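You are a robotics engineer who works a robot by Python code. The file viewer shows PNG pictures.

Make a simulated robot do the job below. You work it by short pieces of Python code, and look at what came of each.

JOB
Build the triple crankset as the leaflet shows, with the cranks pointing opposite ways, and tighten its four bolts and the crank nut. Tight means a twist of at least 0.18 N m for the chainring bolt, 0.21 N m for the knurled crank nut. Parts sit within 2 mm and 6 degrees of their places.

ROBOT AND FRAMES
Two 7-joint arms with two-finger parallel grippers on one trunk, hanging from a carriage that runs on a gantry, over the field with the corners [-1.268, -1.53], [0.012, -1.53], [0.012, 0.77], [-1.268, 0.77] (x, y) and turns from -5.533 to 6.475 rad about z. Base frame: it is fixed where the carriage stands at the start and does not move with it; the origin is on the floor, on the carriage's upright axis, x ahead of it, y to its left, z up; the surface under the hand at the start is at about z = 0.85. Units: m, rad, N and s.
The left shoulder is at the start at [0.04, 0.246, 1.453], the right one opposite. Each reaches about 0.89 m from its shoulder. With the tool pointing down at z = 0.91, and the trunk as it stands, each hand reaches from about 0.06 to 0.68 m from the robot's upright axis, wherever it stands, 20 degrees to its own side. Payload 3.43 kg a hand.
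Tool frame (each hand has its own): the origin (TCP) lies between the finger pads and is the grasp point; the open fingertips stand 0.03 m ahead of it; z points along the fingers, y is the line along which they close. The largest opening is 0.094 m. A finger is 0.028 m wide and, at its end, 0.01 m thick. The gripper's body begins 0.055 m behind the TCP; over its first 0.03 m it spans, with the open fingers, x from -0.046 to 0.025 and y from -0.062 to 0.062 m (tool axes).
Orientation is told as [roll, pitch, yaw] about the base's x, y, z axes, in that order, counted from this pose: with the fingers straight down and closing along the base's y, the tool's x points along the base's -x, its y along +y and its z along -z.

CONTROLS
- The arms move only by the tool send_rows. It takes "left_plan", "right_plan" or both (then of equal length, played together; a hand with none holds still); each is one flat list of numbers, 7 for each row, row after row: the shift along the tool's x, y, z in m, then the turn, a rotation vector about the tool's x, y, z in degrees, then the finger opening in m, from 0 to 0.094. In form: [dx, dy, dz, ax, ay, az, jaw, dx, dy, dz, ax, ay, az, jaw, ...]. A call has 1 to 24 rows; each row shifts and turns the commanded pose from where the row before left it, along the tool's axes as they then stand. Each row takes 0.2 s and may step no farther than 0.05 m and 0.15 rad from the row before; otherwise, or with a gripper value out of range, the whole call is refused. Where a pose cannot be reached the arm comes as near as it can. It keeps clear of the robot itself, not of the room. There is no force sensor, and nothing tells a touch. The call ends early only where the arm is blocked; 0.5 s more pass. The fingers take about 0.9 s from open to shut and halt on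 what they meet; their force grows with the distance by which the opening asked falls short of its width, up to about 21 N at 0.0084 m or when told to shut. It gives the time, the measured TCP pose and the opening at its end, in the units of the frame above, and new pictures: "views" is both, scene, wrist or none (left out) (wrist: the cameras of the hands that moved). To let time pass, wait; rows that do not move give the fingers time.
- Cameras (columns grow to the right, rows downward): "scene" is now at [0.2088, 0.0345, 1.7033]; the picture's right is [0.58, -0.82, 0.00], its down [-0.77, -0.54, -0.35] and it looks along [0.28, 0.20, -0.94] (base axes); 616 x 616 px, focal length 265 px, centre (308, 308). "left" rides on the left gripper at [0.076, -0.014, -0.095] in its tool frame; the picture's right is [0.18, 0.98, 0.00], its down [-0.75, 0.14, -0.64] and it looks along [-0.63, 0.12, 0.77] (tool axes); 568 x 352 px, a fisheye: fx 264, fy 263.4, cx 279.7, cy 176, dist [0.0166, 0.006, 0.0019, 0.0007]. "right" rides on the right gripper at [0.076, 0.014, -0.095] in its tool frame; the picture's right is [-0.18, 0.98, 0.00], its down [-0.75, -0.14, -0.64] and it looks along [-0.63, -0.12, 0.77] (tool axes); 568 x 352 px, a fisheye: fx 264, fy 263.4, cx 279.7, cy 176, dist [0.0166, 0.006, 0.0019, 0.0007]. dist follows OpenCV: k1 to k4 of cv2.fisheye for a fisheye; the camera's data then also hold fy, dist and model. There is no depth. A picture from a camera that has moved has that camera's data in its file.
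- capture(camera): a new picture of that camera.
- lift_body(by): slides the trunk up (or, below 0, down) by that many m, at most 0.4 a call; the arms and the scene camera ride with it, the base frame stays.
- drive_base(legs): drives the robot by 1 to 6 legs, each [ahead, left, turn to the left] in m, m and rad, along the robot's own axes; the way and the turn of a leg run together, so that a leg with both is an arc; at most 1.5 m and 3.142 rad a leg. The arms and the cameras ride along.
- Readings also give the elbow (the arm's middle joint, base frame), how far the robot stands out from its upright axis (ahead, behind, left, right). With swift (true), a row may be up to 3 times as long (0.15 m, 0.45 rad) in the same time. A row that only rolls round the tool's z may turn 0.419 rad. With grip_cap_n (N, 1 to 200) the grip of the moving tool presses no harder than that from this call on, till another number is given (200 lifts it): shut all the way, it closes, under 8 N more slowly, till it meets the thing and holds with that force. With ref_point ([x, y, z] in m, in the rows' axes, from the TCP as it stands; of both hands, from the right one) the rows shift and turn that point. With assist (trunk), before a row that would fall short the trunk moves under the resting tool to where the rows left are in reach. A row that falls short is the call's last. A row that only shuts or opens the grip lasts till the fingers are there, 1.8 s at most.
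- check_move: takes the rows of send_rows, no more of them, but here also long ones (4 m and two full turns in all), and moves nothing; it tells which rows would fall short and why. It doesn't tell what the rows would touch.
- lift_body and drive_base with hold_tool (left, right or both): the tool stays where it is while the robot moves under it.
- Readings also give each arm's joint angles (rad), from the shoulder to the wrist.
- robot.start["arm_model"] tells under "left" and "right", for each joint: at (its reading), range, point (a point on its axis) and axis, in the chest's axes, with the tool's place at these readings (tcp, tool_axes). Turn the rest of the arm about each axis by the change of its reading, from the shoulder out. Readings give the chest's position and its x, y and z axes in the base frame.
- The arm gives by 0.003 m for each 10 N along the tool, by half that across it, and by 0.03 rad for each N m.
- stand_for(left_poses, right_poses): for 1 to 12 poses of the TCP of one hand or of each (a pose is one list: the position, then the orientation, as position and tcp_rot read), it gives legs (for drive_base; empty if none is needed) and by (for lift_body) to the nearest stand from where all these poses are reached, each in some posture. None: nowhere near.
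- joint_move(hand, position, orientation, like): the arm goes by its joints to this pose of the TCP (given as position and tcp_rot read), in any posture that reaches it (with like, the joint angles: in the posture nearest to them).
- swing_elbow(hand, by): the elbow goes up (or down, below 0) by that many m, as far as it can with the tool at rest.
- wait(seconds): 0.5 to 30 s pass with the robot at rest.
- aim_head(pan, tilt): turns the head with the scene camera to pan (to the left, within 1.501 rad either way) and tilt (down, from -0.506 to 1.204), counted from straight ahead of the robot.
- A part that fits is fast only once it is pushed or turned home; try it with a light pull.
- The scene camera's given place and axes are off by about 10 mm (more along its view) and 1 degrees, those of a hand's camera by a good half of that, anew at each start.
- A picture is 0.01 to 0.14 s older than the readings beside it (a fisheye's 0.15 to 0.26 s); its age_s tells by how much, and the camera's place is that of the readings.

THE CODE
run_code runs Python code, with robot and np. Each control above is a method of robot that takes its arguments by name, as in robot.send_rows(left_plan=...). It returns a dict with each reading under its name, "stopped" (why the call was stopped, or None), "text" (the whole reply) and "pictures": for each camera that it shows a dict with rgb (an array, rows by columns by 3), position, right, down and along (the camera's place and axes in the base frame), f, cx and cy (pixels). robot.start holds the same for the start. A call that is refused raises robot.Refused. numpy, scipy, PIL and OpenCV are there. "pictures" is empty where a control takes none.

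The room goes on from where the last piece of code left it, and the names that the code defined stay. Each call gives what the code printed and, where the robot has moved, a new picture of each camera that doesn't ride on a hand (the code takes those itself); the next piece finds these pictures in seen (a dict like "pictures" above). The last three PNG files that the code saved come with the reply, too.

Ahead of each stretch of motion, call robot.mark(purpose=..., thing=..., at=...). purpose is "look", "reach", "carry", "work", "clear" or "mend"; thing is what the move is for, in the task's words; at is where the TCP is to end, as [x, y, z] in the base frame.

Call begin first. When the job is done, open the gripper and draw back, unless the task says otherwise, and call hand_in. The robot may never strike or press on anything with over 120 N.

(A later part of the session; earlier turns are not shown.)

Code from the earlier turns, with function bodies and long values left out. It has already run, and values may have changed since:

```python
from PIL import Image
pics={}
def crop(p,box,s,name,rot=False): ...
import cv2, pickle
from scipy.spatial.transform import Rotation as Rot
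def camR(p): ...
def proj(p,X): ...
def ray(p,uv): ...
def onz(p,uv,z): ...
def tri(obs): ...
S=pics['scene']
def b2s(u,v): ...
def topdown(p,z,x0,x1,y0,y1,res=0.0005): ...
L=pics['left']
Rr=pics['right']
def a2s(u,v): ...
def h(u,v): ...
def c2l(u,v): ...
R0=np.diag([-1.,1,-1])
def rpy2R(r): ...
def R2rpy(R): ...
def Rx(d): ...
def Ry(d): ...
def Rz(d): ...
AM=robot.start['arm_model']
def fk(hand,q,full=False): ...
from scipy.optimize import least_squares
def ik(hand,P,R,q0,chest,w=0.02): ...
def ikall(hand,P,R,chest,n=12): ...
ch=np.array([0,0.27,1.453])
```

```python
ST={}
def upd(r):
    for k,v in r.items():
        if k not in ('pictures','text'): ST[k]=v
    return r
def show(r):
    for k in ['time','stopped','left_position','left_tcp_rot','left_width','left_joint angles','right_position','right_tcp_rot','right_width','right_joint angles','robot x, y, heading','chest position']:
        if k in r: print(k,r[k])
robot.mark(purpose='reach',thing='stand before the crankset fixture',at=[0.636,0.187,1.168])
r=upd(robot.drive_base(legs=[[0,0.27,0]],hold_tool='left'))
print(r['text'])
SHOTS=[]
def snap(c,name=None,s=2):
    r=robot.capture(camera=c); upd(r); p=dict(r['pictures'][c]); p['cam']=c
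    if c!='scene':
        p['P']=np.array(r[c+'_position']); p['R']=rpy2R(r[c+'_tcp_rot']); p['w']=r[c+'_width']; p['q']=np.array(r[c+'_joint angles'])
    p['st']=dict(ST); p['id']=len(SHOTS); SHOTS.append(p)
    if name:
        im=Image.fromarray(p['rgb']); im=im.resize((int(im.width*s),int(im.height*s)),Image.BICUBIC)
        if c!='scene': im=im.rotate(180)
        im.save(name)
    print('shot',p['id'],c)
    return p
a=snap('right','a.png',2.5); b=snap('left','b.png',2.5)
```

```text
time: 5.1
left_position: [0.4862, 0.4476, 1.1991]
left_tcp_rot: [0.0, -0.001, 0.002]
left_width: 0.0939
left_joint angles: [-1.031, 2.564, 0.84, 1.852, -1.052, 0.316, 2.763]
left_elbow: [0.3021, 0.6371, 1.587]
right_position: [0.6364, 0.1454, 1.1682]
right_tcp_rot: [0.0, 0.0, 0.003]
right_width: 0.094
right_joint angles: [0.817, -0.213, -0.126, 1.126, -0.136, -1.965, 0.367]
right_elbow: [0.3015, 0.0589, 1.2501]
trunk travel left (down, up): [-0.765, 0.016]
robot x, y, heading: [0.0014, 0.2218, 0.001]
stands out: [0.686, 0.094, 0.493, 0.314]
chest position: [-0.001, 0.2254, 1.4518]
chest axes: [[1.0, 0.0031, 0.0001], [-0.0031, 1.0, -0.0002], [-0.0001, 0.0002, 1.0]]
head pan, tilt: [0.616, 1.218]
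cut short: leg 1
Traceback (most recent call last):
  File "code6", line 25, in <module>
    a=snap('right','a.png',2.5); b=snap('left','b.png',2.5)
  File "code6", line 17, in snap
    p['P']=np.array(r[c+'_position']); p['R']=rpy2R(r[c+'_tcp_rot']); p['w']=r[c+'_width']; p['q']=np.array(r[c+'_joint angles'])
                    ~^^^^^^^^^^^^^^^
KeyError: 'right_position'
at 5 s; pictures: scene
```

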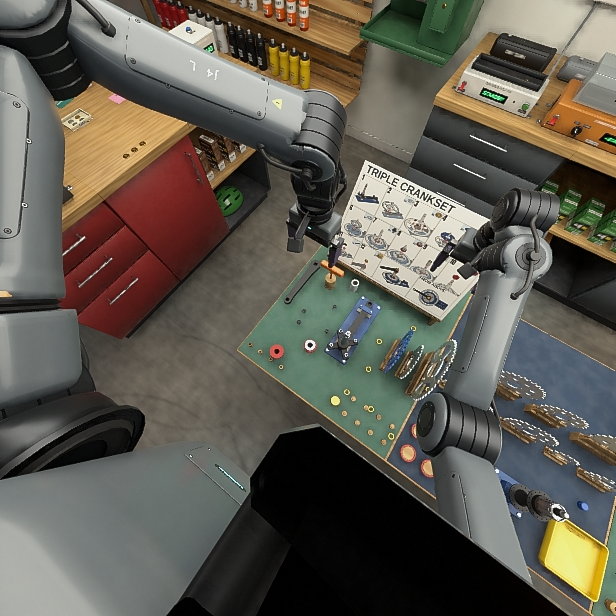

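```python
r=robot.capture(camera='right'); print(r.keys(), r['text'])
def snap(c,name=None,s=2):
    r=robot.capture(camera=c); p=dict(r['pictures'][c]); p['cam']=c
    if c!='scene':
        p['P']=np.array(ST[c+'_position']); p['R']=rpy2R(ST[c+'_tcp_rot']); p['w']=ST[c+'_width']; p['q']=np.array(ST[c+'_joint angles'])
    p['st']=dict(ST); p['id']=len(SHOTS); SHOTS.append(p)
    if name:
        im=Image.fromarray(p['rgb']); im=im.resize((int(im.width*s),int(im.height*s)),Image.BICUBIC)
        if c!='scene': im=im.rotate(180)
        im.save(name)
    print('shot',p['id'],c)
    return p
for c in ['scene','left','right']:
    p=dict(pics[c]); p['cam']=c; p['id']=len(SHOTS); p['st']={k:v for k,v in robot.start.items() if k not in('pictures','text')}
    if c!='scene': p['P']=np.array(robot.start[c+'_position']); p['R']=rpy2R(robot.start[c+'_tcp_rot']); p['w']=0.094;p['q']=np.array(robot.start[c+'_joint angles'])
    SHOTS.append(p)
a=snap('right','a.png',2.5); b=snap('left','b.png',2.5); s1=snap('scene')
for p in SHOTS:
    if p['cam']!='scene': print(p['cam'],p['R'].T@(p['position']-p['P']),(p['R'].T@camR(p)).T.ravel())
Image.fromarray(topdown(s1,0.85,0.15,0.75,-0.1,0.6)).save('c.png')
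```

```text
dict_keys(['stopped', 'text', 'taken', 'pictures']) taken
shot 3 right
shot 4 left
shot 5 scene
left [ 0.0763 -0.0144 -0.0943] [ 0.1808  0.9835 -0.0002 -0.7549  0.1387 -0.641  -0.6304  0.116   0.7676]
right [ 0.0757  0.0162 -0.0954] [-0.1851  0.9827  0.0022 -0.7535 -0.1405 -0.6423 -0.6309 -0.1206  0.7664]
right [ 0.0743  0.0153 -0.0947] [-0.1852  0.9827  0.0006 -0.7533 -0.1416 -0.6423 -0.6311 -0.1194  0.7665]
left [ 0.0774 -0.0139 -0.0938] [ 0.184   0.9829  0.0014 -0.7529  0.1419 -0.6427 -0.6319  0.1172  0.7661]
at 5 s; pictures: a.png, b.png, c.png
```

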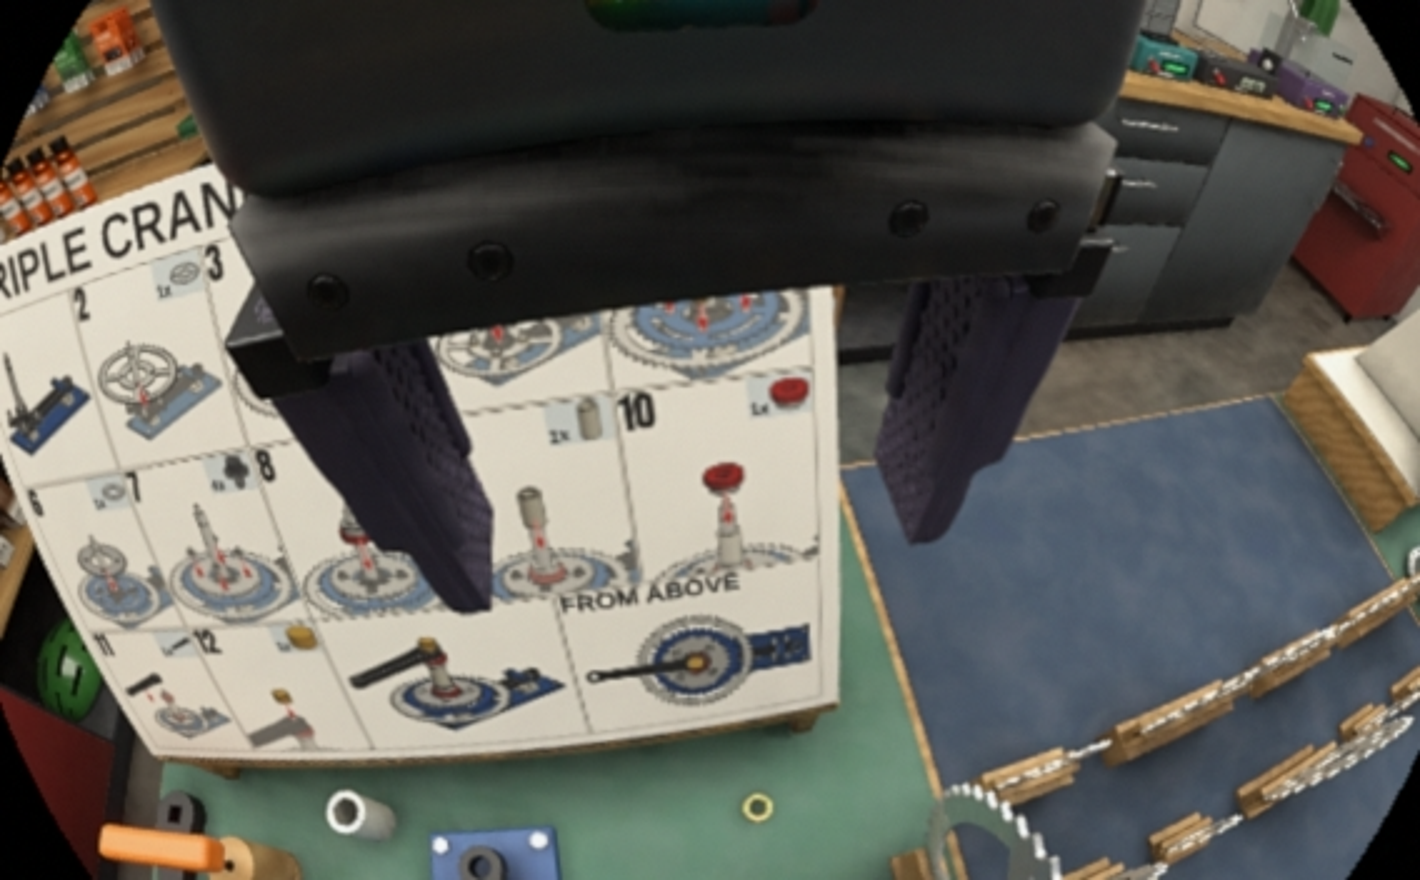

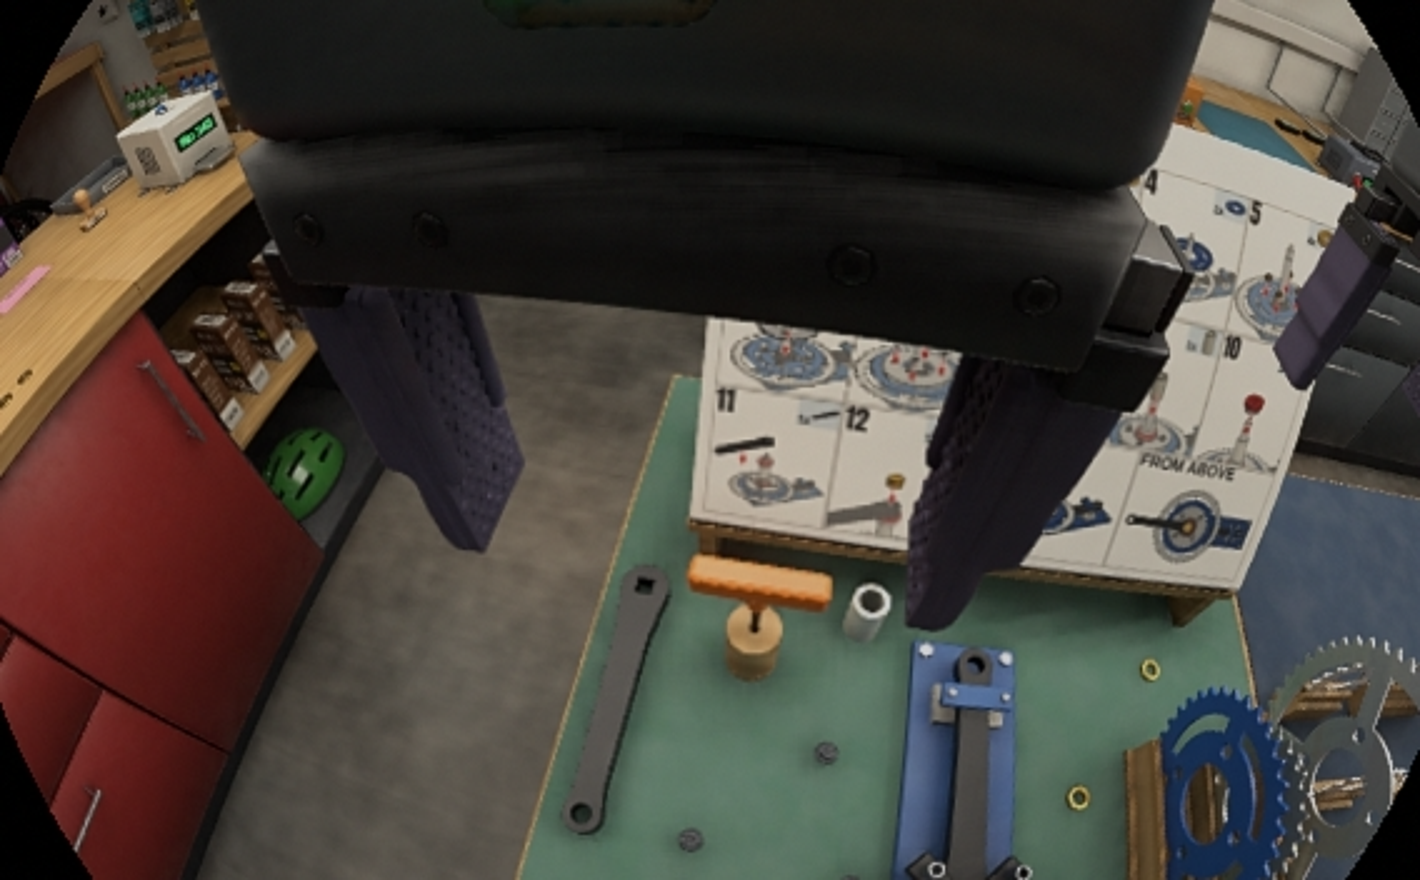

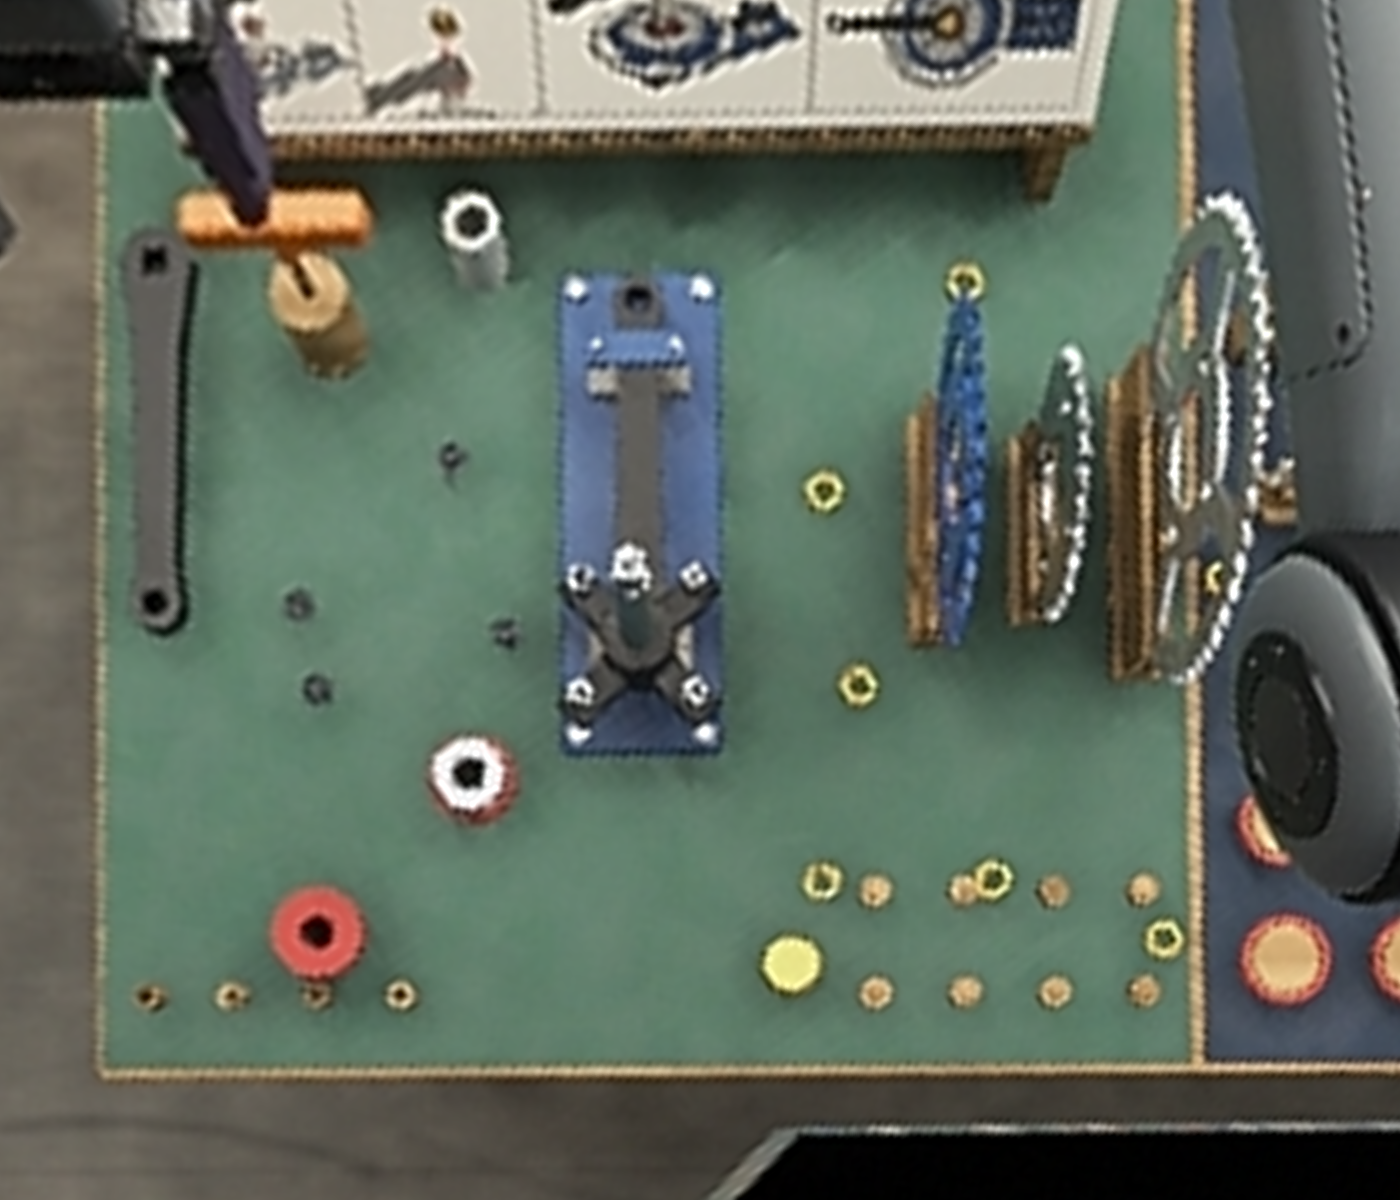

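```python
from scipy.spatial.transform import Slerp
CMD={h_:dict(P=np.array(ST[h_+'_position']),R=rpy2R(ST[h_+'_tcp_rot']),w=0.094) for h_ in ('left','right')}
LOG=[]
def ang(A,B): return np.linalg.norm(Rot.from_matrix(A.T@B).as_rotvec())
def dense(start,wps,blend):
    # start, wps: (P,R,w); returns dense samples with rounded corners
    nodes=[start]+list(wps); Ps=[];Rs=[];Ws=[]
    def lerp(a,b,t):
        rv=Rot.from_matrix(a[1].T@b[1]).as_rotvec()
        return (a[0]+(b[0]-a[0])*t, a[1]@Rot.from_rotvec(rv*t).as_matrix(), a[2]+(b[2]-a[2])*t)
    ln=[max(np.linalg.norm(nodes[i+1][0]-nodes[i][0]),ang(nodes[i][1],nodes[i+1][1])/3,1e-6) for i in range(len(nodes)-1)]
    out=[nodes[0]]; t0=0
    for i in range(len(ln)):
        if i<len(ln)-1:
            bb=min(blend,ln[i]/2,ln[i+1]/2); t1=1-bb/ln[i]; tn=bb/ln[i+1]
        else: t1=1
        for t in np.linspace(t0,t1,30)[1:]: out.append(lerp(nodes[i],nodes[i+1],t))
        if i<len(ln)-1:
            A=lerp(nodes[i],nodes[i+1],t1);B=nodes[i+1];C=lerp(nodes[i+1],nodes[i+2],tn)
            for t in np.linspace(0,1,12)[1:]: out.append(lerp(lerp(A,B,t),lerp(B,C,t),t))
            t0=tn
    return out,lerp
def sample(hand,wps,v=0.04,w=0.12,blend=0.03,n=None,ease=True,start=None):
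    c=start or CMD[hand]; st=(c['P'],c['R'],c['w']); full=[]; prev=st
    for x in wps:
        P=prev[0] if x[0] is None else np.array(x[0],float); R=prev[1] if len(x)<2 or x[1] is None else x[1]; j=prev[2] if len(x)<3 or x[2] is None else x[2]
        prev=(P,R,j); full.append(prev)
    d,lerp=dense(st,full,blend)
    s=np.r_[0,np.cumsum([max(np.linalg.norm(d[i+1][0]-d[i][0])/v,ang(d[i][1],d[i+1][1])/w,abs(d[i+1][2]-d[i][2])/0.03,1e-7) for i in range(len(d)-1)])]
    N=n or max(1,int(np.ceil(s[-1]+(1 if ease and s[-1]>1.5 else 0))))
    wt=np.ones(N)
    if ease and N>=3: wt[0]=0.6; wt[-1]=0.4
    ss=np.cumsum(wt)/wt.sum()*s[-1]; res=[]
    for x in ss:
        i=min(np.searchsorted(s,x),len(s)-1); i=max(i,1); t=np.clip((x-s[i-1])/(s[i]-s[i-1]),0,1); res.append(lerp(d[i-1],d[i],t))
    res[-1]=full[-1]
    return res
def torows(hand,poses,start=None):
    c=start or CMD[hand]; P,R=c['P'],c['R']; rows=[]
    for p,r,j in poses:
        rows.append(list(R.T@(p-P))+list(np.degrees(Rot.from_matrix(R.T@r).as_rotvec()))+[float(np.clip(j,0,0.094))]); P,R=p,r
    return rows
def flat(rows): return [float(x) for r in rows for x in r]
def err(hand):
    return (np.array(ST[hand+'_position'])-CMD[hand]['P'])*1000, np.degrees(Rot.from_matrix(rpy2R(ST[hand+'_tcp_rot'])@CMD[hand]['R'].T).as_rotvec())
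def play(poses,quiet=False,**kw):
    N=max(len(p) for p in poses.values())
    for h_ in poses: poses[h_]=list(poses[h_])+[poses[h_][-1]]*(N-len(poses[h_]))
    nch=int(np.ceil(N/24)); edges=np.round(np.linspace(0,N,nch+1)).astype(int)
    for a,b in zip(edges[:-1],edges[1:]):
        args={h_+'_plan':flat(torows(h_,p[a:b])) for h_,p in poses.items()}
        r=upd(robot.send_rows(**args,**kw))
        for h_,p in poses.items(): CMD[h_]=dict(P=p[b-1][0],R=p[b-1][1],w=p[b-1][2])
        LOG.append((dict(ST),{k:dict(v) for k,v in CMD.items()}))
        extra=[l for l in r['text'].split('\n') if l.split(':')[0] not in ('time','left_position','left_tcp_rot','left_width','left_joint angles','left_elbow','right_position','right_tcp_rot','right_width','right_joint angles','right_elbow','trunk travel left (down, up)','robot x, y, heading','stands out','chest position','chest axes','head pan, tilt')]
        if extra: print('!!',extra)
        if r['stopped']: print('STOPPED',r['stopped']); break
    if not quiet:
        for h_ in poses:
            e,a_=err(h_); print(h_,'t',ST['time'],'P',ST[h_+'_position'],'w',ST[h_+'_width'],'err mm',np.round(e,1),'deg',np.round(a_,2),'q',ST[h_+'_joint angles'],'chest z',ST['chest position'][2])
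    return r
def go(left=None,right=None,v=0.04,w=0.12,blend=0.03,ease=True,quiet=False,**kw):
    W={h_:x for h_,x in (('left',left),('right',right)) if x}
    N=max(len(sample(h_,x,v,w,blend,ease=ease)) for h_,x in W.items())
    return play({h_:sample(h_,x,v,w,blend,N,ease) for h_,x in W.items()},quiet,**kw)
def chk(left=None,right=None,v=0.04,w=0.12,blend=0.03):
    W={h_:x for h_,x in (('left',left),('right',right)) if x}
    N=min(24,max(len(sample(h_,x,v,w,blend)) for h_,x in W.items()))
    r=robot.check_move(**{h_+'_plan':flat(torows(h_,sample(h_,x,v,w,blend,N))) for h_,x in W.items()}); print(N,r['text'])
def ori(yaw=0,tilt=0,roll=0):
    # tilt: fingers lean toward the tool's -x side (the way the camera looks); yaw about base z
    return Rz(yaw)@Ry(-tilt)@Rx(roll)@R0
print(ori(-90,20))
chk(left=[([0.40,0.42,1.09],ori(-40,0)),([0.44,0.43,1.0],ori(-90,20))],right=[([0.53,0.08,1.17],ori(0,0),0.06)])
```

```text
[[-0.      1.      0.    ]
 [ 0.9397  0.     -0.342 ]
 [-0.342   0.     -0.9397]]
15 left hand would fall short: row 5, 6, 7, 12, 13, 14 (row 5: joint 1, 2 at its end (1 is at the shoulder); short by 0.008 m and 0.035 rad; another posture of the arm reaches the last pose; with assist the robot looks for a place from which the rows are in reach)
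right hand would fall short: row 3, 4, 5, 6, 7, 8, 9, 10, 11, 12, 13, 14, 15 (row 3: joint 6 at its end (1 is at the shoulder); short by 0.007 m and 0.0 rad; another posture of the arm reaches the last pose; with assist the robot looks for a place from which the rows are in reach)
at 5 s; pictures: scene
```

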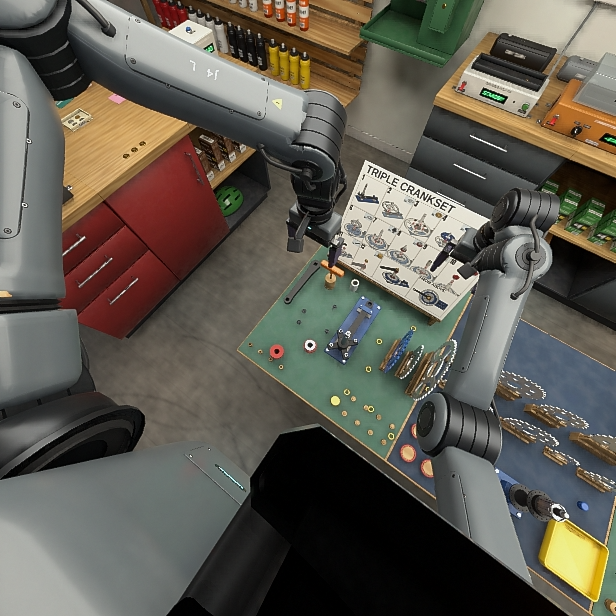

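```python
def jac(hand,q):
    m=AM[hand]; T=np.eye(4); ax=[];pt=[]
    for i in range(7):
        a=np.array(m['axis'][i]); a=a/np.linalg.norm(a); p=np.array(m['point'][i])
        ax.append(T[:3,:3]@a); pt.append(T[:3,:3]@p+T[:3,3])
        Ri=cv2.Rodrigues(a*(q[i]-m['at'][i]))[0]; Ti=np.eye(4); Ti[:3,:3]=Ri; Ti[:3,3]=p-Ri@p; T=T@Ti
    P=T[:3,:3]@np.array(m['tcp'])+T[:3,3]; R=T[:3,:3]@np.array(m['tool_axes']).T
    ax=np.array(ax);pt=np.array(pt)
    return P,R,np.r_[np.cross(ax,P-pt).T,ax.T],pt
def newton(hand,P,R,q,chest,it=30):
    q=np.array(q,float)
    for i in range(it):
        p,r,J,pt=jac(hand,q); e=np.r_[P-chest-p,Rot.from_matrix(R@r.T).as_rotvec()]
        if np.linalg.norm(e)<2e-4: return q,True
        dq=J.T@np.linalg.solve(J@J.T+1e-5*np.eye(6),e); q+=dq*min(1,0.4/np.abs(dq).max())
    return q,False
def margin(hand,q):
    rg=np.array(AM[hand]['range']); m=np.minimum(q-rg[:,0],rg[:,1]-q); return m
def selfmotion(hand,P,R,q,chest,n=70,step=0.12):
    P=np.array(P,float); q,ok=newton(hand,P,R,q,chest)
    if not ok: return []
    res={0:q}
    for sg in (1,-1):
        qq=q.copy(); prev=None
        for i in range(n//2):
            J=jac(hand,qq)[2]; nv=np.linalg.svd(J)[2][-1]
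            if prev is None: prev=nv*sg*np.sign(nv[2])
            nv*=np.sign(nv@prev); prev=nv
            qq,ok=newton(hand,P,R,qq+nv*step,chest)
            if not ok: break
            res[sg*(i+1)]=qq.copy()
    return [res[k] for k in sorted(res)]
CH=np.array([0,0.225,1.452])
def showsm(hand,P,R,q,chest=None,every=4):
    chest=CH if chest is None else chest
    print(hand,P,np.round(R[:,2],2))
    for q_ in selfmotion(hand,P,R,q,chest,100)[::every]:
        m=margin(hand,q_)
        if m[:6].min()>-0.05: print('  ',np.round(q_,2),'marg %.2f j%d'%(m[:6].min(),m[:6].argmin()+1),'elbow',np.round(jac(hand,q_)[3][3]+chest,2))
ql=np.array(ST['left_joint angles']);qr=np.array(ST['right_joint angles'])
showsm('left',ST['left_position'],R0,ql)
showsm('left',[0.44,0.43,1.0],ori(-90,20),[-0.8,2.0,0.5,1.6,-1,0.3,1])
showsm('left',[0.42,0.30,0.92],ori(0,0),[-0.8,2.0,0.5,1.6,-1,0.3,2])
showsm('right',ST['right_position'],R0,qr)
showsm('right',[0.48,0.03,1.04],R0,qr)
showsm('right',[0.42,0.30,0.92],R0,qr)
```

```text
left [0.4862, 0.4476, 1.1991] [ 0.  0. -1.]
   [-1.13  2.5   0.98  1.84 -1.18  0.26  2.71] marg 0.03 j1 elbow [0.31 0.65 1.56]
left [0.44, 0.43, 1.0] [ 0.   -0.34 -0.94]
left [0.42, 0.3, 0.92] [ 0.  0. -1.]
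right [0.6364, 0.1454, 1.1682] [ 0.  0. -1.]
   [ 0.99 -0.14 -0.6   0.87  1.1  -2.05 -0.59] marg -0.04 j6 elbow [0.33 0.04 1.29]
   [ 0.91 -0.14 -0.48  1.01  0.77 -2.   -0.31] marg 0.01 j6 elbow [0.32 0.04 1.27]
   [ 0.85 -0.16 -0.35  1.09  0.41 -1.97 -0.04] marg 0.03 j6 elbow [0.31 0.04 1.26]
   [ 0.82 -0.2  -0.2   1.12  0.05 -1.96  0.24] marg 0.05 j6 elbow [0.3  0.05 1.25]
   [ 0.83 -0.24 -0.05  1.1  -0.31 -1.97  0.51] marg 0.04 j6 elbow [0.3  0.06 1.25]
   [ 0.87 -0.28  0.1   1.04 -0.67 -1.99  0.78] marg 0.02 j6 elbow [0.31 0.07 1.26]
   [ 0.94 -0.31  0.25  0.92 -1.   -2.03  1.05] marg -0.03 j6 elbow [0.32 0.07 1.28]
   [ 1.59 -0.04 -1.76  0.56 -1.49  0.17  2.18] marg -0.02 j5 elbow [0.38 0.02 1.45]
   [ 1.68 -0.03 -2.04  0.71 -1.34  0.43  2.34] marg 0.13 j5 elbow [0.38 0.02 1.48]
right [0.48, 0.03, 1.04] [ 0.  0. -1.]
   [ 0.28  0.18 -0.44  1.71  0.72 -2.   -0.29] marg 0.01 j6 elbow [ 0.16 -0.07  1.14]
   [ 0.22  0.08 -0.26  1.75  0.35 -1.96 -0.08] marg 0.05 j6 elbow [ 0.14 -0.04  1.13]
   [ 0.19 -0.03 -0.1   1.76 -0.03 -1.95  0.13] marg 0.06 j6 elbow [ 0.13 -0.01  1.13]
   [ 0.2  -0.14  0.06  1.74 -0.41 -1.96  0.35] marg 0.04 j6 elbow [0.14 0.03 1.13]
   [ 0.24 -0.26  0.24  1.71 -0.78 -2.01  0.56] marg -0.00 j6 elbow [0.15 0.06 1.14]
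right [0.42, 0.3, 0.92] [ 0.  0. -1.]
   [ 0.28 -0.39 -0.69  1.05  1.1  -1.45 -0.33] marg 0.01 j2 elbow [0.15 0.13 1.17]
   [ 0.27 -0.3  -0.75  1.15  0.8  -1.53 -0.01] marg 0.11 j2 elbow [0.15 0.1  1.15]
   [ 0.25 -0.24 -0.74  1.22  0.46 -1.56  0.31] marg 0.16 j2 elbow [0.14 0.08 1.14]
   [ 0.25 -0.21 -0.69  1.25  0.1  -1.57  0.62] marg 0.19 j2 elbow [0.14 0.07 1.14]
   [ 0.26 -0.2  -0.63  1.24 -0.27 -1.57  0.93] marg 0.20 j2 elbow [0.15 0.06 1.14]
   [ 0.31 -0.2  -0.59  1.19 -0.62 -1.55  1.24] marg 0.20 j2 elbow [0.16 0.06 1.15]
   [ 0.38 -0.2  -0.58  1.11 -0.95 -1.51  1.56] marg 0.20 j2 elbow [0.19 0.06 1.16]
   [ 0.5  -0.18 -0.68  1.   -1.22 -1.38  1.89] marg 0.22 j2 elbow [0.22 0.06 1.17]
   [ 0.65 -0.14 -0.91  0.94 -1.34 -1.14  2.16] marg 0.13 j5 elbow [0.26 0.05 1.2 ]
   [ 0.79 -0.11 -1.2   0.94 -1.34 -0.86  2.36] marg 0.12 j5 elbow [0.29 0.04 1.23]
   [ 0.95 -0.1  -1.5   0.97 -1.29 -0.57  2.53] marg 0.18 j5 elbow [0.31 0.04 1.26]
   [ 1.1  -0.12 -1.8   1.02 -1.18 -0.31  2.71] marg 0.28 j2 elbow [0.33 0.05 1.3 ]
   [ 1.26 -0.19 -2.09  1.08 -1.03 -0.07  2.9 ] marg 0.22 j2 elbow [0.35 0.07 1.34]
   [ 1.39 -0.28 -2.36  1.15 -0.83  0.12  3.11] marg 0.12 j2 elbow [0.35 0.09 1.37]
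   [ 1.51 -0.4  -2.61  1.2  -0.58  0.26  3.35] marg -0.04 j3 elbow [0.34 0.13 1.41]
at 5 s; pictures: none, as the robot has not moved
```

```python
def best(hand,P,R,seeds,chest=None,j7=False):
    chest=CH if chest is None else chest
    out=[]
    for s in seeds:
        sm=selfmotion(hand,P,R,s,chest,24,0.2)
        if not sm: out.append((-9,None)); continue
        ms=[margin(hand,q)[:7 if j7 else 6].min() for q in sm]; i=int(np.argmax(ms)); out.append((ms[i],sm[i]))
    return out
print(AM['left']['axis'],AM['right']['axis'])
for P in ([0.44,0.43,1.0],[0.42,0.30,0.95]):
    qs=ikall('left',np.array(P),R0,CH,16)
    print(P)
    for q in qs: print('  ',np.round(q,2),np.round(margin('left',q)[:6].min(),2),np.round(fk('left',q,True)[2][3]+CH,2))
```

```text
[[0.0, -1.0, 0.0], [0.6696, 0.0, -0.7428], [-0.4631, -0.7819, -0.4174], [-0.2136, 0.5555, -0.8036], [-0.55, -0.7482, -0.371], [-0.8057, 0.5924, -0.0002], [-0.0002, 0.0, 1.0]] [[0.0, -1.0, 0.0], [-0.686, 0.0, -0.7276], [0.7113, 0.2104, -0.6707], [0.2379, -0.9699, -0.052], [0.3562, 0.1369, -0.9243], [0.3587, -0.9334, 0.0], [0.0001, 0.0, -1.0]]
[0.44, 0.43, 1.0]
   [ 0.06 -0.13  0.08  1.8  -0.47 -1.88  0.37] 0.13 [0.09 0.43 1.12]
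   [ 0.15 -0.31  0.35  1.74 -1.05 -1.97  0.69] 0.04 [0.12 0.38 1.13]
   [ 0.06  0.06 -0.2   1.81  0.24 -1.87 -0.03] 0.14 [0.09 0.48 1.12]
   [ 0.05 -0.01 -0.1   1.82 -0.01 -1.87  0.11] 0.14 [0.09 0.47 1.12]
[0.42, 0.3, 0.95]
   [ 0.06 -0.04 -0.39  1.65 -0.1  -1.72  0.49] 0.28 [0.09 0.45 1.12]
   [ 0.11 -0.19 -0.1   1.55 -1.05 -1.78  1.16] 0.21 [0.11 0.4  1.13]
   [ 0.1   0.01 -0.55  1.64  0.42 -1.73  0.14] 0.28 [0.1  0.46 1.12]
   [ 0.06 -0.05 -0.37  1.65 -0.16 -1.72  0.54] 0.28 [0.09 0.44 1.12]
at 5 s; pictures: none, as the robot has not moved
```

```python
Pt=np.array([0.54,0.36,1.14]); Rt=ori(0,42)
m,qt=best('left',Pt,Rt,[[0.3,0,-0.3,1.9,0,-1.4,0.2]])[0]; print(m,qt)
for t in np.linspace(0,1,11):
    p,r,pts=fk('left',ql+(qt-ql)*t,True); print(np.round(p+CH,3),np.round(r[:,2],2),np.round(pts[3]+CH,2),np.round(pts[5]+CH,2))
print(best('left',[0.44,0.43,1.0],ori(-90,20),[qt]))
print(best('left',[0.42,0.40,1.02],ori(-70,15),[qt]))
for P,R in [([0.48,0.03,1.05],ori(0,0)),([0.48,0.03,1.12],ori(0,20)),([0.40,0.03,1.0],ori(0,45)),([0.40,0.03,1.15],ori(0,45)),([0.31,0.285,1.05],Ry(-80)@Rz(90)@R0),([0.31,0.285,1.05],Ry(-80)@Rz(-90)@R0),([0.31,0.285,0.91],Ry(-80)@Rz(90)@R0),([0.31,0.285,0.91],Ry(-80)@Rz(-90)@R0)]:
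    print(P,best('right',P,R,[[0.1,0,0,1.8,0,-1,0]]))
```

```text
0.5293068963293093 [ 0.3192  0.3049 -0.3989  1.984  -0.8437 -1.4404  1.3275]
[0.488 0.444 1.199] [ 0. -0. -1.] [0.31 0.64 1.59] [0.49 0.44 1.39]
[0.522 0.552 1.226] [ 0.21  0.04 -0.98] [0.25 0.7  1.59] [0.48 0.54 1.41]
[0.525 0.65  1.238] [ 0.36  0.1  -0.93] [0.19 0.75 1.57] [0.46 0.63 1.41]
[0.509 0.726 1.23 ] [ 0.46  0.17 -0.87] [0.13 0.79 1.53] [0.42 0.69 1.4 ]
[0.485 0.77  1.2  ] [ 0.51  0.23 -0.83] [0.09 0.81 1.47] [0.39 0.73 1.36]
[0.468 0.776 1.156] [ 0.53  0.26 -0.81] [0.05 0.81 1.4 ] [0.37 0.73 1.31]
[0.465 0.745 1.11 ] [ 0.55  0.26 -0.8 ] [0.04 0.79 1.33] [0.36 0.7  1.26]
[0.478 0.68  1.075] [ 0.56  0.22 -0.8 ] [0.05 0.75 1.26] [0.37 0.64 1.23]
[0.501 0.587 1.064] [ 0.58  0.16 -0.79] [0.08 0.7  1.2 ] [0.39 0.56 1.22]
[0.526 0.477 1.086] [ 0.62  0.09 -0.78] [0.12 0.64 1.17] [0.41 0.46 1.23]
[0.54 0.36 1.14] [ 0.67  0.   -0.74] [0.17 0.56 1.15] [0.41 0.36 1.28]
[(np.float64(0.4900465494641586), array([ 1.1461,  0.8869, -1.626 ,  1.7239, -0.976 , -0.0656,  0.7402]))]
[(np.float64(0.4128976817643444), array([ 1.1471,  0.857 , -1.5979,  1.8989, -1.0532, -0.3016,  1.2587]))]
[0.48, 0.03, 1.05] [(np.float64(0.03101079847919097), array([ 0.2001, -0.0314, -0.102 ,  1.7735, -0.0264, -1.9761,  0.1304]))]
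[0.48, 0.03, 1.12] [(np.float64(0.1731025424344712), array([ 0.1079,  0.0563, -0.181 ,  2.081 ,  0.041 , -1.834 ,  0.1495]))]
[0.4, 0.03, 1.0] [(np.float64(0.3980607633336928), array([ 0.4606,  0.9357, -1.5336,  2.1152,  0.6639, -1.0802,  0.9435]))]
[0.4, 0.03, 1.15] [(np.float64(0.05336023503021581), array([ 0.6758,  0.9235, -1.5885,  2.4599,  1.3113, -1.4428,  0.2722]))]
[0.31, 0.285, 1.05] [(np.float64(0.33503144462459206), array([-0.3987, -0.0664, -1.1058,  1.703 ,  1.0678,  0.1611, -1.7578]))]
[0.31, 0.285, 1.05] [(np.float64(0.3345121850945084), array([-0.4   , -0.0669, -1.1044,  1.7034,  1.066 ,  0.1621,  1.383 ]))]
[0.31, 0.285, 0.91] [(np.float64(0.24283678459088565), array([-0.211 , -0.1586, -1.1287,  1.0435,  1.1944,  0.2514, -1.2423]))]
[0.31, 0.285, 0.91] [(np.float64(0.2355825592587546), array([-0.1872, -0.1515, -1.1736,  1.0275,  1.2305,  0.2131,  1.9281]))]
at 5 s; pictures: none, as the robot has not moved
```

```python
Pt=np.array([0.53,0.38,1.15]); Rt=ori(0,42)
sm=selfmotion('left',Pt,Rt,qt,CH,90,0.15)
def dev(q0,q1,hand='left'):
    a=fk(hand,q0)[0];b=fk(hand,q1)[0]; ps=np.array([fk(hand,q0+(q1-q0)*t)[0] for t in np.linspace(0,1,15)])
    u=(b-a)/np.linalg.norm(b-a); t=np.clip((ps-a)@u,0,np.linalg.norm(b-a)); return np.linalg.norm(ps-a-t[:,None]*u,axis=1).max(),ps[:,2].min()+CH[2],ps[:,0].max()
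for q in sm[::3]:
    if margin('left',q).min()>0: print(np.round(q,2),np.round(margin('left',q)[:6].min(),2),np.round(fk('left',q,True)[2][3]+CH,2),np.round(dev(ql,q),2))
```

```text
[ 0.21 -0.4  -0.22  1.98  1.44 -1.11 -1.42] 0.0 [0.13 0.33 1.16] [0.38 1.11 0.6 ]
[ 0.35  0.21 -0.72  1.98  1.46 -1.47 -0.71] 0.01 [0.18 0.52 1.15] [0.35 1.13 0.6 ]
[ 0.3   0.26 -0.69  2.02  1.14 -1.47 -0.41] 0.33 [0.16 0.54 1.14] [0.33 1.13 0.59]
[ 0.25  0.29 -0.63  2.05  0.8  -1.47 -0.12] 0.46 [0.15 0.55 1.14] [0.31 1.12 0.57]
[ 0.21  0.3  -0.55  2.07  0.46 -1.47  0.16] 0.44 [0.13 0.55 1.14] [0.3  1.12 0.56]
[ 0.18  0.29 -0.46  2.08  0.11 -1.47  0.43] 0.43 [0.13 0.56 1.13] [0.3  1.11 0.55]
[ 0.18  0.28 -0.37  2.08 -0.24 -1.47  0.7 ] 0.43 [0.13 0.55 1.13] [0.3  1.09 0.54]
[ 0.2   0.25 -0.3   2.07 -0.58 -1.47  0.97] 0.44 [0.14 0.55 1.13] [0.31 1.08 0.53]
[ 0.24  0.23 -0.25  2.04 -0.93 -1.47  1.25] 0.47 [0.15 0.54 1.14] [0.33 1.07 0.53]
[ 0.3   0.21 -0.22  2.01 -1.26 -1.47  1.55] 0.21 [0.17 0.53 1.14] [0.35 1.07 0.53]
[ 0.86  0.65 -0.97  1.99 -1.43 -1.1   2.45] 0.04 [0.27 0.65 1.28] [0.36 1.08 0.53]
[ 1.11  0.71 -1.28  2.   -1.31 -1.    2.57] 0.16 [0.29 0.67 1.34] [0.36 1.09 0.53]
[ 1.36  0.72 -1.6   2.02 -1.18 -0.91  2.69] 0.28 [0.31 0.67 1.39] [0.36 1.08 0.53]
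[ 1.61  0.67 -1.91  2.03 -1.05 -0.82  2.81] 0.41 [0.32 0.66 1.45] [0.36 1.08 0.53]
[ 1.84  0.55 -2.2   2.05 -0.9  -0.73  2.94] 0.36 [0.34 0.63 1.51] [0.35 1.08 0.53]
at 5 s; pictures: none, as the robot has not moved
```

```python
def jm(hand,P,R,like):
    r=upd(robot.joint_move(hand=hand,position=[float(x) for x in P],orientation=[float(x) for x in R2rpy(R)],like=[float(x) for x in like]))
    CMD[hand]=dict(P=np.array(P,float),R=R,w=CMD[hand]['w']); LOG.append((dict(ST),{k:dict(v) for k,v in CMD.items()}))
    print(r['text']); print(err(hand)); return r
Pt=np.array([0.55,0.37,1.16]); Rt=ori(0,42)
robot.mark(purpose='look',thing='leaflet',at=list(Pt))
try:
    jm('left',Pt,Rt,[0.2,0.29,-0.5,2.07,0.2,-1.47,0.3])
    a=snap('left','a.png',2.5)
except robot.Refused as e: print('refused',e)
```

```text
time: 7.9
left_position: [0.4771, 0.6184, 1.1544]
left_tcp_rot: [-0.333, -0.576, 0.141]
left_width: 0.0939
left_joint angles: [-0.756, 1.686, 0.394, 2.053, -0.546, -0.133, 2.058]
left_elbow: [0.0968, 0.8054, 1.4718]
right_position: [0.6344, 0.1447, 1.167]
right_tcp_rot: [0.0, 0.002, 0.003]
right_width: 0.094
right_joint angles: [0.815, -0.213, -0.126, 1.124, -0.136, -1.963, 0.367]
right_elbow: [0.3025, 0.0581, 1.2484]
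trunk travel left (down, up): [-0.766, 0.015]
robot x, y, heading: [0.0014, 0.2218, 0.001]
stands out: [0.685, 0.094, 0.654, 0.314]
chest position: [-0.0014, 0.2254, 1.4521]
chest axes: [[1.0, 0.0032, -0.0006], [-0.0032, 1.0, -0.0002], [0.0006, 0.0002, 1.0]]
head pan, tilt: [0.616, 1.218]
stopped (right hand): the arm was blocked (arm near the robot's body); the commanded pose is now the measured one
(array([-72.9, 248.4,  -5.6]), array([-15.7177,   7.8125,  -3.6117]))
shot 6 left
at 8 s; pictures: scene, a.png
```

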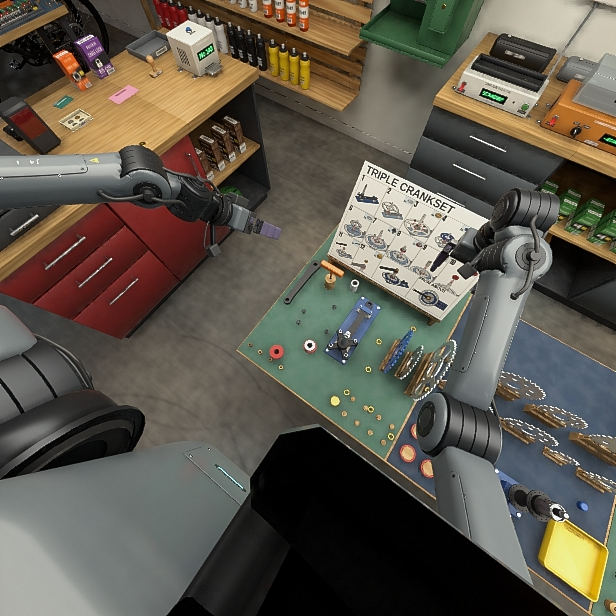

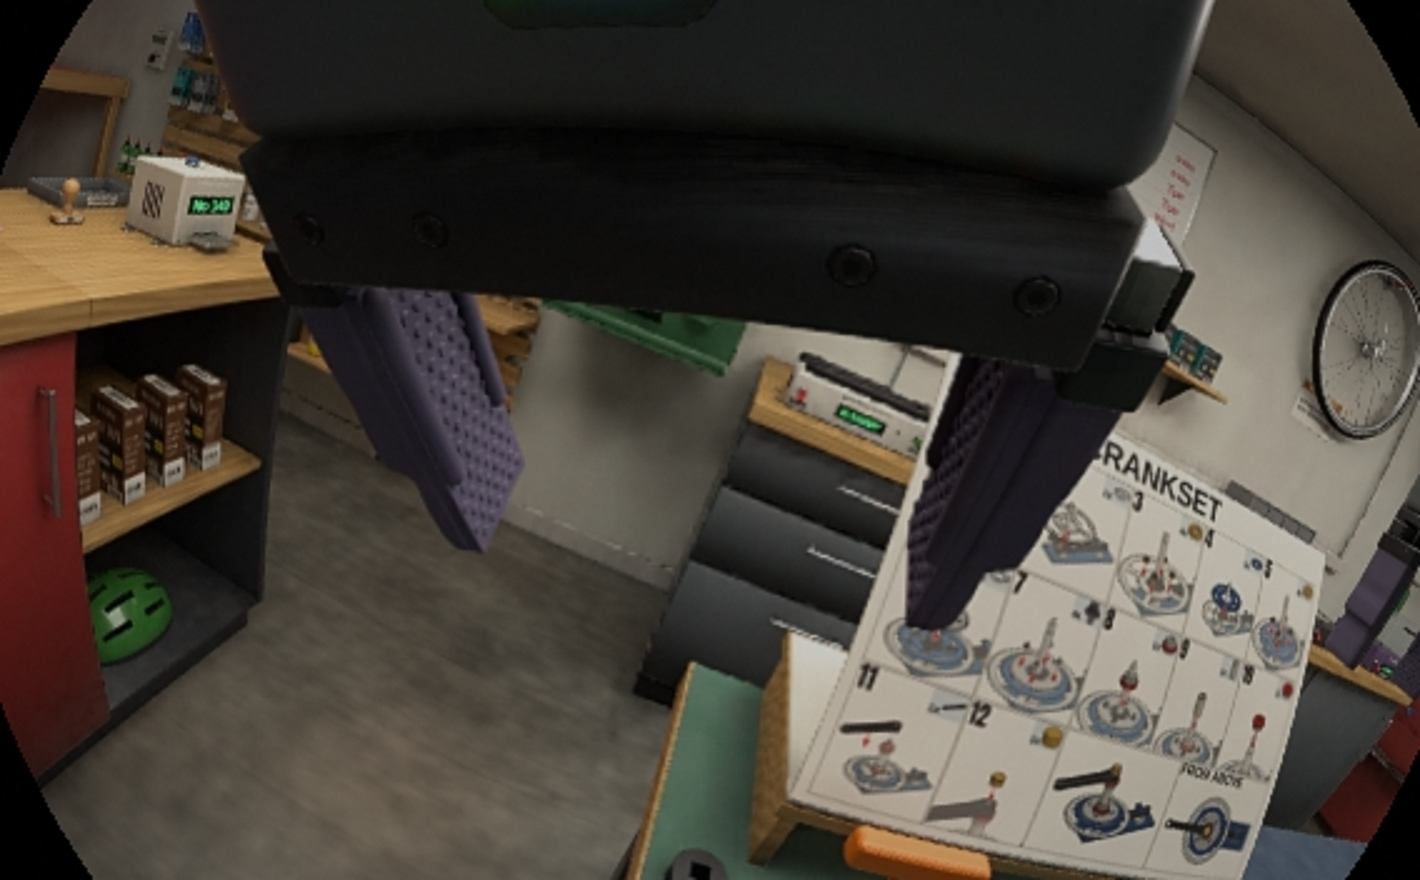

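```python
def resync(hand):
    CMD[hand]['P']=np.array(ST[hand+'_position']); CMD[hand]['R']=rpy2R(ST[hand+'_tcp_rot'])
resync('left');resync('right')
W=[([0.47,0.02,1.16],ori(10,30),0.094)]
chk(right=W)
```

```text
7 right hand would fall short: row 3, 4, 5, 6, 7 (row 3: the arm would meet the robot's body; short by 0.028 m and 0.087 rad; another posture of the arm reaches the last pose; with assist the robot looks for a place from which the rows are in reach)
at 8 s; pictures: scene
```

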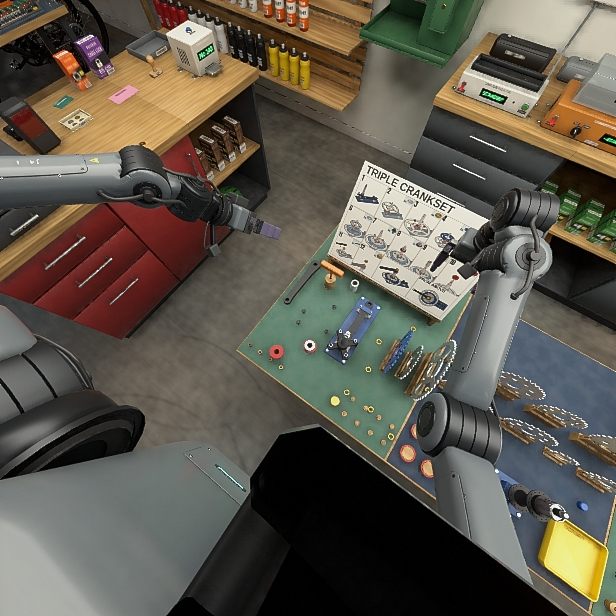

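```python
def simq(hand,poses,q=None,chest=None):
    q=np.array(ST[hand+'_joint angles']) if q is None else np.array(q); chest=CH if chest is None else chest; out=[]
    for p,r,j in poses:
        q,ok=newton(hand,p,r,q,chest); out.append(q.copy())
    return np.array(out)
for W in ([([0.47,0.02,1.16],ori(10,30),0.094)],[([0.60,0.03,1.16],ori(0,10)),([0.47,0.02,1.16],ori(0,30))],[([0.60,0.0,1.16],ori(0,10)),([0.47,-0.04,1.16],ori(20,30))],[([0.60,0.03,1.16],ori(0,10,-15)),([0.47,0.02,1.16],ori(0,30,-15))],[([0.60,0.03,1.16],ori(0,10,15)),([0.47,0.02,1.16],ori(0,30,15))]):
    chk(right=W); print(np.round(simq('right',sample('right',W)),2))
```

```text
7 right hand would fall short: row 3, 4, 5, 6, 7 (row 3: the arm would meet the robot's body; short by 0.028 m and 0.087 rad; another posture of the arm reaches the last pose; with assist the robot looks for a place from which the rows are in reach)
[[ 0.72 -0.2  -0.13  1.29 -0.16 -1.99  0.35]
 [ 0.58 -0.17 -0.13  1.52 -0.2  -1.99  0.32]
 [ 0.46 -0.15 -0.11  1.72 -0.23 -1.97  0.28]
 [ 0.33 -0.14 -0.08  1.9  -0.26 -1.93  0.22]
 [ 0.21 -0.14 -0.03  2.05 -0.28 -1.88  0.15]
 [ 0.08 -0.18  0.05  2.19 -0.3  -1.8   0.04]
 [ 0.03 -0.2   0.08  2.24 -0.3  -1.76 -0.02]]
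8 right hand would fall short: row 4, 5, 6, 7, 8 (row 4: the arm would meet the robot's body; short by 0.022 m and 0.052 rad; another posture of the arm reaches the last pose; with assist the robot looks for a place from which the rows are in reach)
[[ 0.76 -0.19 -0.12  1.22 -0.15 -1.98  0.35]
 [ 0.68 -0.15 -0.09  1.36 -0.18 -1.98  0.32]
 [ 0.61 -0.11 -0.05  1.48 -0.2  -1.98  0.28]
 [ 0.51 -0.09 -0.01  1.64 -0.22 -1.96  0.24]
 [ 0.37 -0.08 -0.02  1.84 -0.24 -1.93  0.25]
 [ 0.24 -0.07 -0.03  2.02 -0.25 -1.87  0.26]
 [ 0.09 -0.05 -0.04  2.18 -0.27 -1.8   0.28]
 [ 0.04 -0.03 -0.05  2.24 -0.27 -1.76  0.29]]
9 right hand would fall short: row 3, 4, 5, 6, 7, 8, 9 (row 3: the arm would meet the robot's body; short by 0.009 m and 0.017 rad; another posture of the arm reaches the last pose; with assist the robot looks for a place from which the rows are in reach)
[[ 0.77 -0.19 -0.11  1.22 -0.15 -1.98  0.35]
 [ 0.69 -0.14 -0.08  1.35 -0.18 -1.99  0.31]
 [ 0.63 -0.11 -0.03  1.46 -0.2  -1.98  0.26]
 [ 0.57 -0.08  0.04  1.56 -0.23 -1.97  0.2 ]
 [ 0.45 -0.1   0.12  1.74 -0.27 -1.95  0.09]
 [ 0.35 -0.17  0.2   1.9  -0.31 -1.92 -0.05]
 [ 0.26 -0.26  0.29  2.05 -0.34 -1.89 -0.22]
 [ 0.2  -0.39  0.42  2.17 -0.35 -1.85 -0.44]
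 [ 0.19 -0.45  0.47  2.22 -0.35 -1.84 -0.56]]
8 every row is in reach
[[ 0.77 -0.17 -0.16  1.21 -0.15 -1.98  0.38]
 [ 0.71 -0.1  -0.21  1.33 -0.18 -2.    0.39]
 [ 0.65 -0.02 -0.25  1.44 -0.2  -2.    0.41]
 [ 0.56  0.07 -0.28  1.6  -0.22 -2.    0.44]
 [ 0.44  0.13 -0.31  1.8  -0.22 -1.98  0.49]
 [ 0.33  0.2  -0.34  1.98 -0.22 -1.95  0.56]
 [ 0.23  0.29 -0.38  2.14 -0.23 -1.91  0.66]
 [ 0.19  0.34 -0.4   2.2  -0.23 -1.88  0.71]]
8 right hand would fall short: row 3, 4, 5, 6, 7, 8 (row 3: the arm would meet the robot's body; short by 0.033 m and 0.087 rad; another posture of the arm reaches the last pose; with assist the robot looks for a place from which the rows are in reach)
[[ 0.75 -0.21 -0.07  1.23 -0.15 -1.97  0.33]
 [ 0.67 -0.2   0.03  1.38 -0.18 -1.97  0.24]
 [ 0.61 -0.22  0.16  1.49 -0.2  -1.96  0.13]
 [ 0.53 -0.27  0.27  1.64 -0.22 -1.96  0.03]
 [ 0.41 -0.32  0.29  1.84 -0.25 -1.93 -0.03]
 [ 0.28 -0.39  0.31  2.01 -0.28 -1.89 -0.09]
 [ 0.16 -0.47  0.33  2.17 -0.3  -1.82 -0.17]
 [ 0.11 -0.51  0.35  2.23 -0.31 -1.79 -0.22]]
at 8 s; pictures: scene
```

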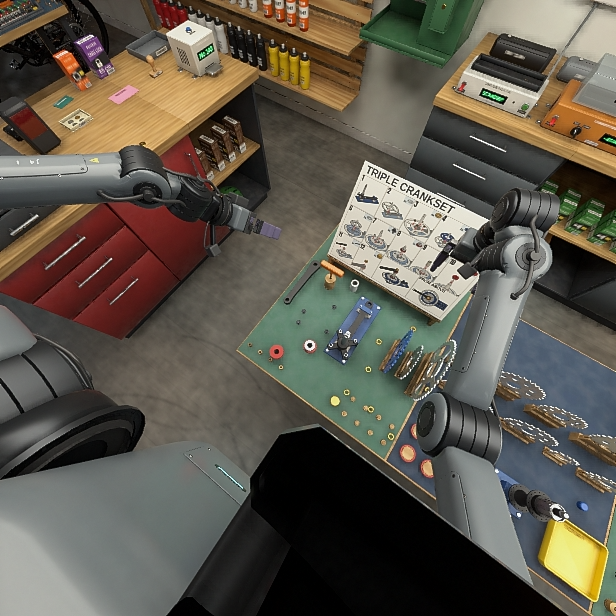

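```python
def marg2(hand,q):
    m=margin(hand,q)[:6].copy(); lim=np.interp(q[0],[0.3,0.8],[0.0,-0.18]); m[1]=min(m[1],(q[1]-lim)*1.0); return m
def best2(hand,P,R,chest,seeds):
    out=[]
    for s in seeds:
        sm=selfmotion(hand,P,R,s,chest,16,0.22)
        if not sm: out.append((-9,None)); continue
        ms=[marg2(hand,q).min() for q in sm]; i=int(np.argmax(ms)); out.append((ms[i],sm[i]))
    return out
DOWN=[0.2,0.1,-0.3,1.7,0,-1.7,0]; OUT=[1.15,0.6,-1.7,1.6,-1.1,-0.2,2.2]; HOR=[-0.3,0.1,-0.9,1.4,1.0,0.3,-1.4]
keys=[('ringtop',[0.48,0.03,1.05],ori(0,0)),('ring45',[0.42,0.03,1.01],ori(0,45)),('sp1',[0.607,0.12,0.885],R0),('sp6',[0.28,0.02,0.885],R0),('sp6up',[0.28,0.02,0.98],R0),('stud',[0.44,0.315,0.93],R0),('studup',[0.38,0.315,1.02],R0),('high',[0.41,0.285,1.08],R0)]
import time
t0=time.time()
for bx,by,bz in [(0,0.225,1.452),(0,0.3,1.452),(0,0.38,1.452),(0,0.3,1.38),(-0.1,0.38,1.452)]:
    ch=np.array([bx,by,bz]); s=''
    for n,P,R in keys:
        b=best2('right',P,R,ch,[DOWN,OUT]); s+=f' {n} {b[0][0]:.2f}/{b[1][0]:.2f}'
    b=best2('right',[0.30,0.285,0.91],Ry(-82)@Rz(90)@R0,ch,[HOR]); s+=f' hor {b[0][0]:.2f} {np.round(b[0][1],2)}'
    print(ch,s)
print(time.time()-t0)
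```

```text
[0.    0.225 1.452]  ringtop 0.02/0.38 ring45 0.40/0.40 sp1 0.07/-0.35 sp6 0.08/0.57 sp6up 0.23/0.35 stud -0.16/0.01 studup -0.05/0.09 high -0.06/0.15 hor -0.15 [-0.07 -0.15 -1.43  0.89  1.43  0.03 -1.04]
[0.    0.3   1.452]  ringtop 0.02/0.39 ring45 0.39/0.39 sp1 0.22/0.01 sp6 -0.02/0.62 sp6up 0.22/0.35 stud -0.14/0.24 studup 0.04/0.25 high -0.06/0.31 hor 0.08 [-0.15  0.08 -1.32  1.2   1.34  0.1  -1.12]
[0.    0.38  1.452]  ringtop 0.04/0.40 ring45 0.43/0.43 sp1 0.34/0.16 sp6 -0.09/0.67 sp6up 0.18/0.41 stud -0.04/0.41 studup 0.07/0.39 high -0.08/0.42 hor 0.26 [-0.26  0.27 -1.15  1.4   1.21  0.18 -1.14]
[0.   0.3  1.38]  ringtop -0.16/0.35 ring45 0.21/0.21 sp1 0.26/0.33 sp6 0.25/0.41 sp6up 0.03/0.18 stud 0.01/0.24 studup -0.10/0.26 high -0.24/0.33 hor 0.17 [-0.24  0.17 -1.26  1.57  1.28  0.09 -1.4 ]
[-0.1    0.38   1.452]  ringtop 0.16/0.40 ring45 0.68/0.68 sp1 -9.00/-9.00 sp6 0.08/0.61 sp6up 0.15/0.49 stud 0.07/0.26 studup 0.06/0.39 high -0.00/0.42 hor 0.26 [-0.01  0.26 -1.23  1.29  1.18 -0.02 -1.04]
1.2153229713439941
at 8 s; pictures: none, as the robot has not moved
```

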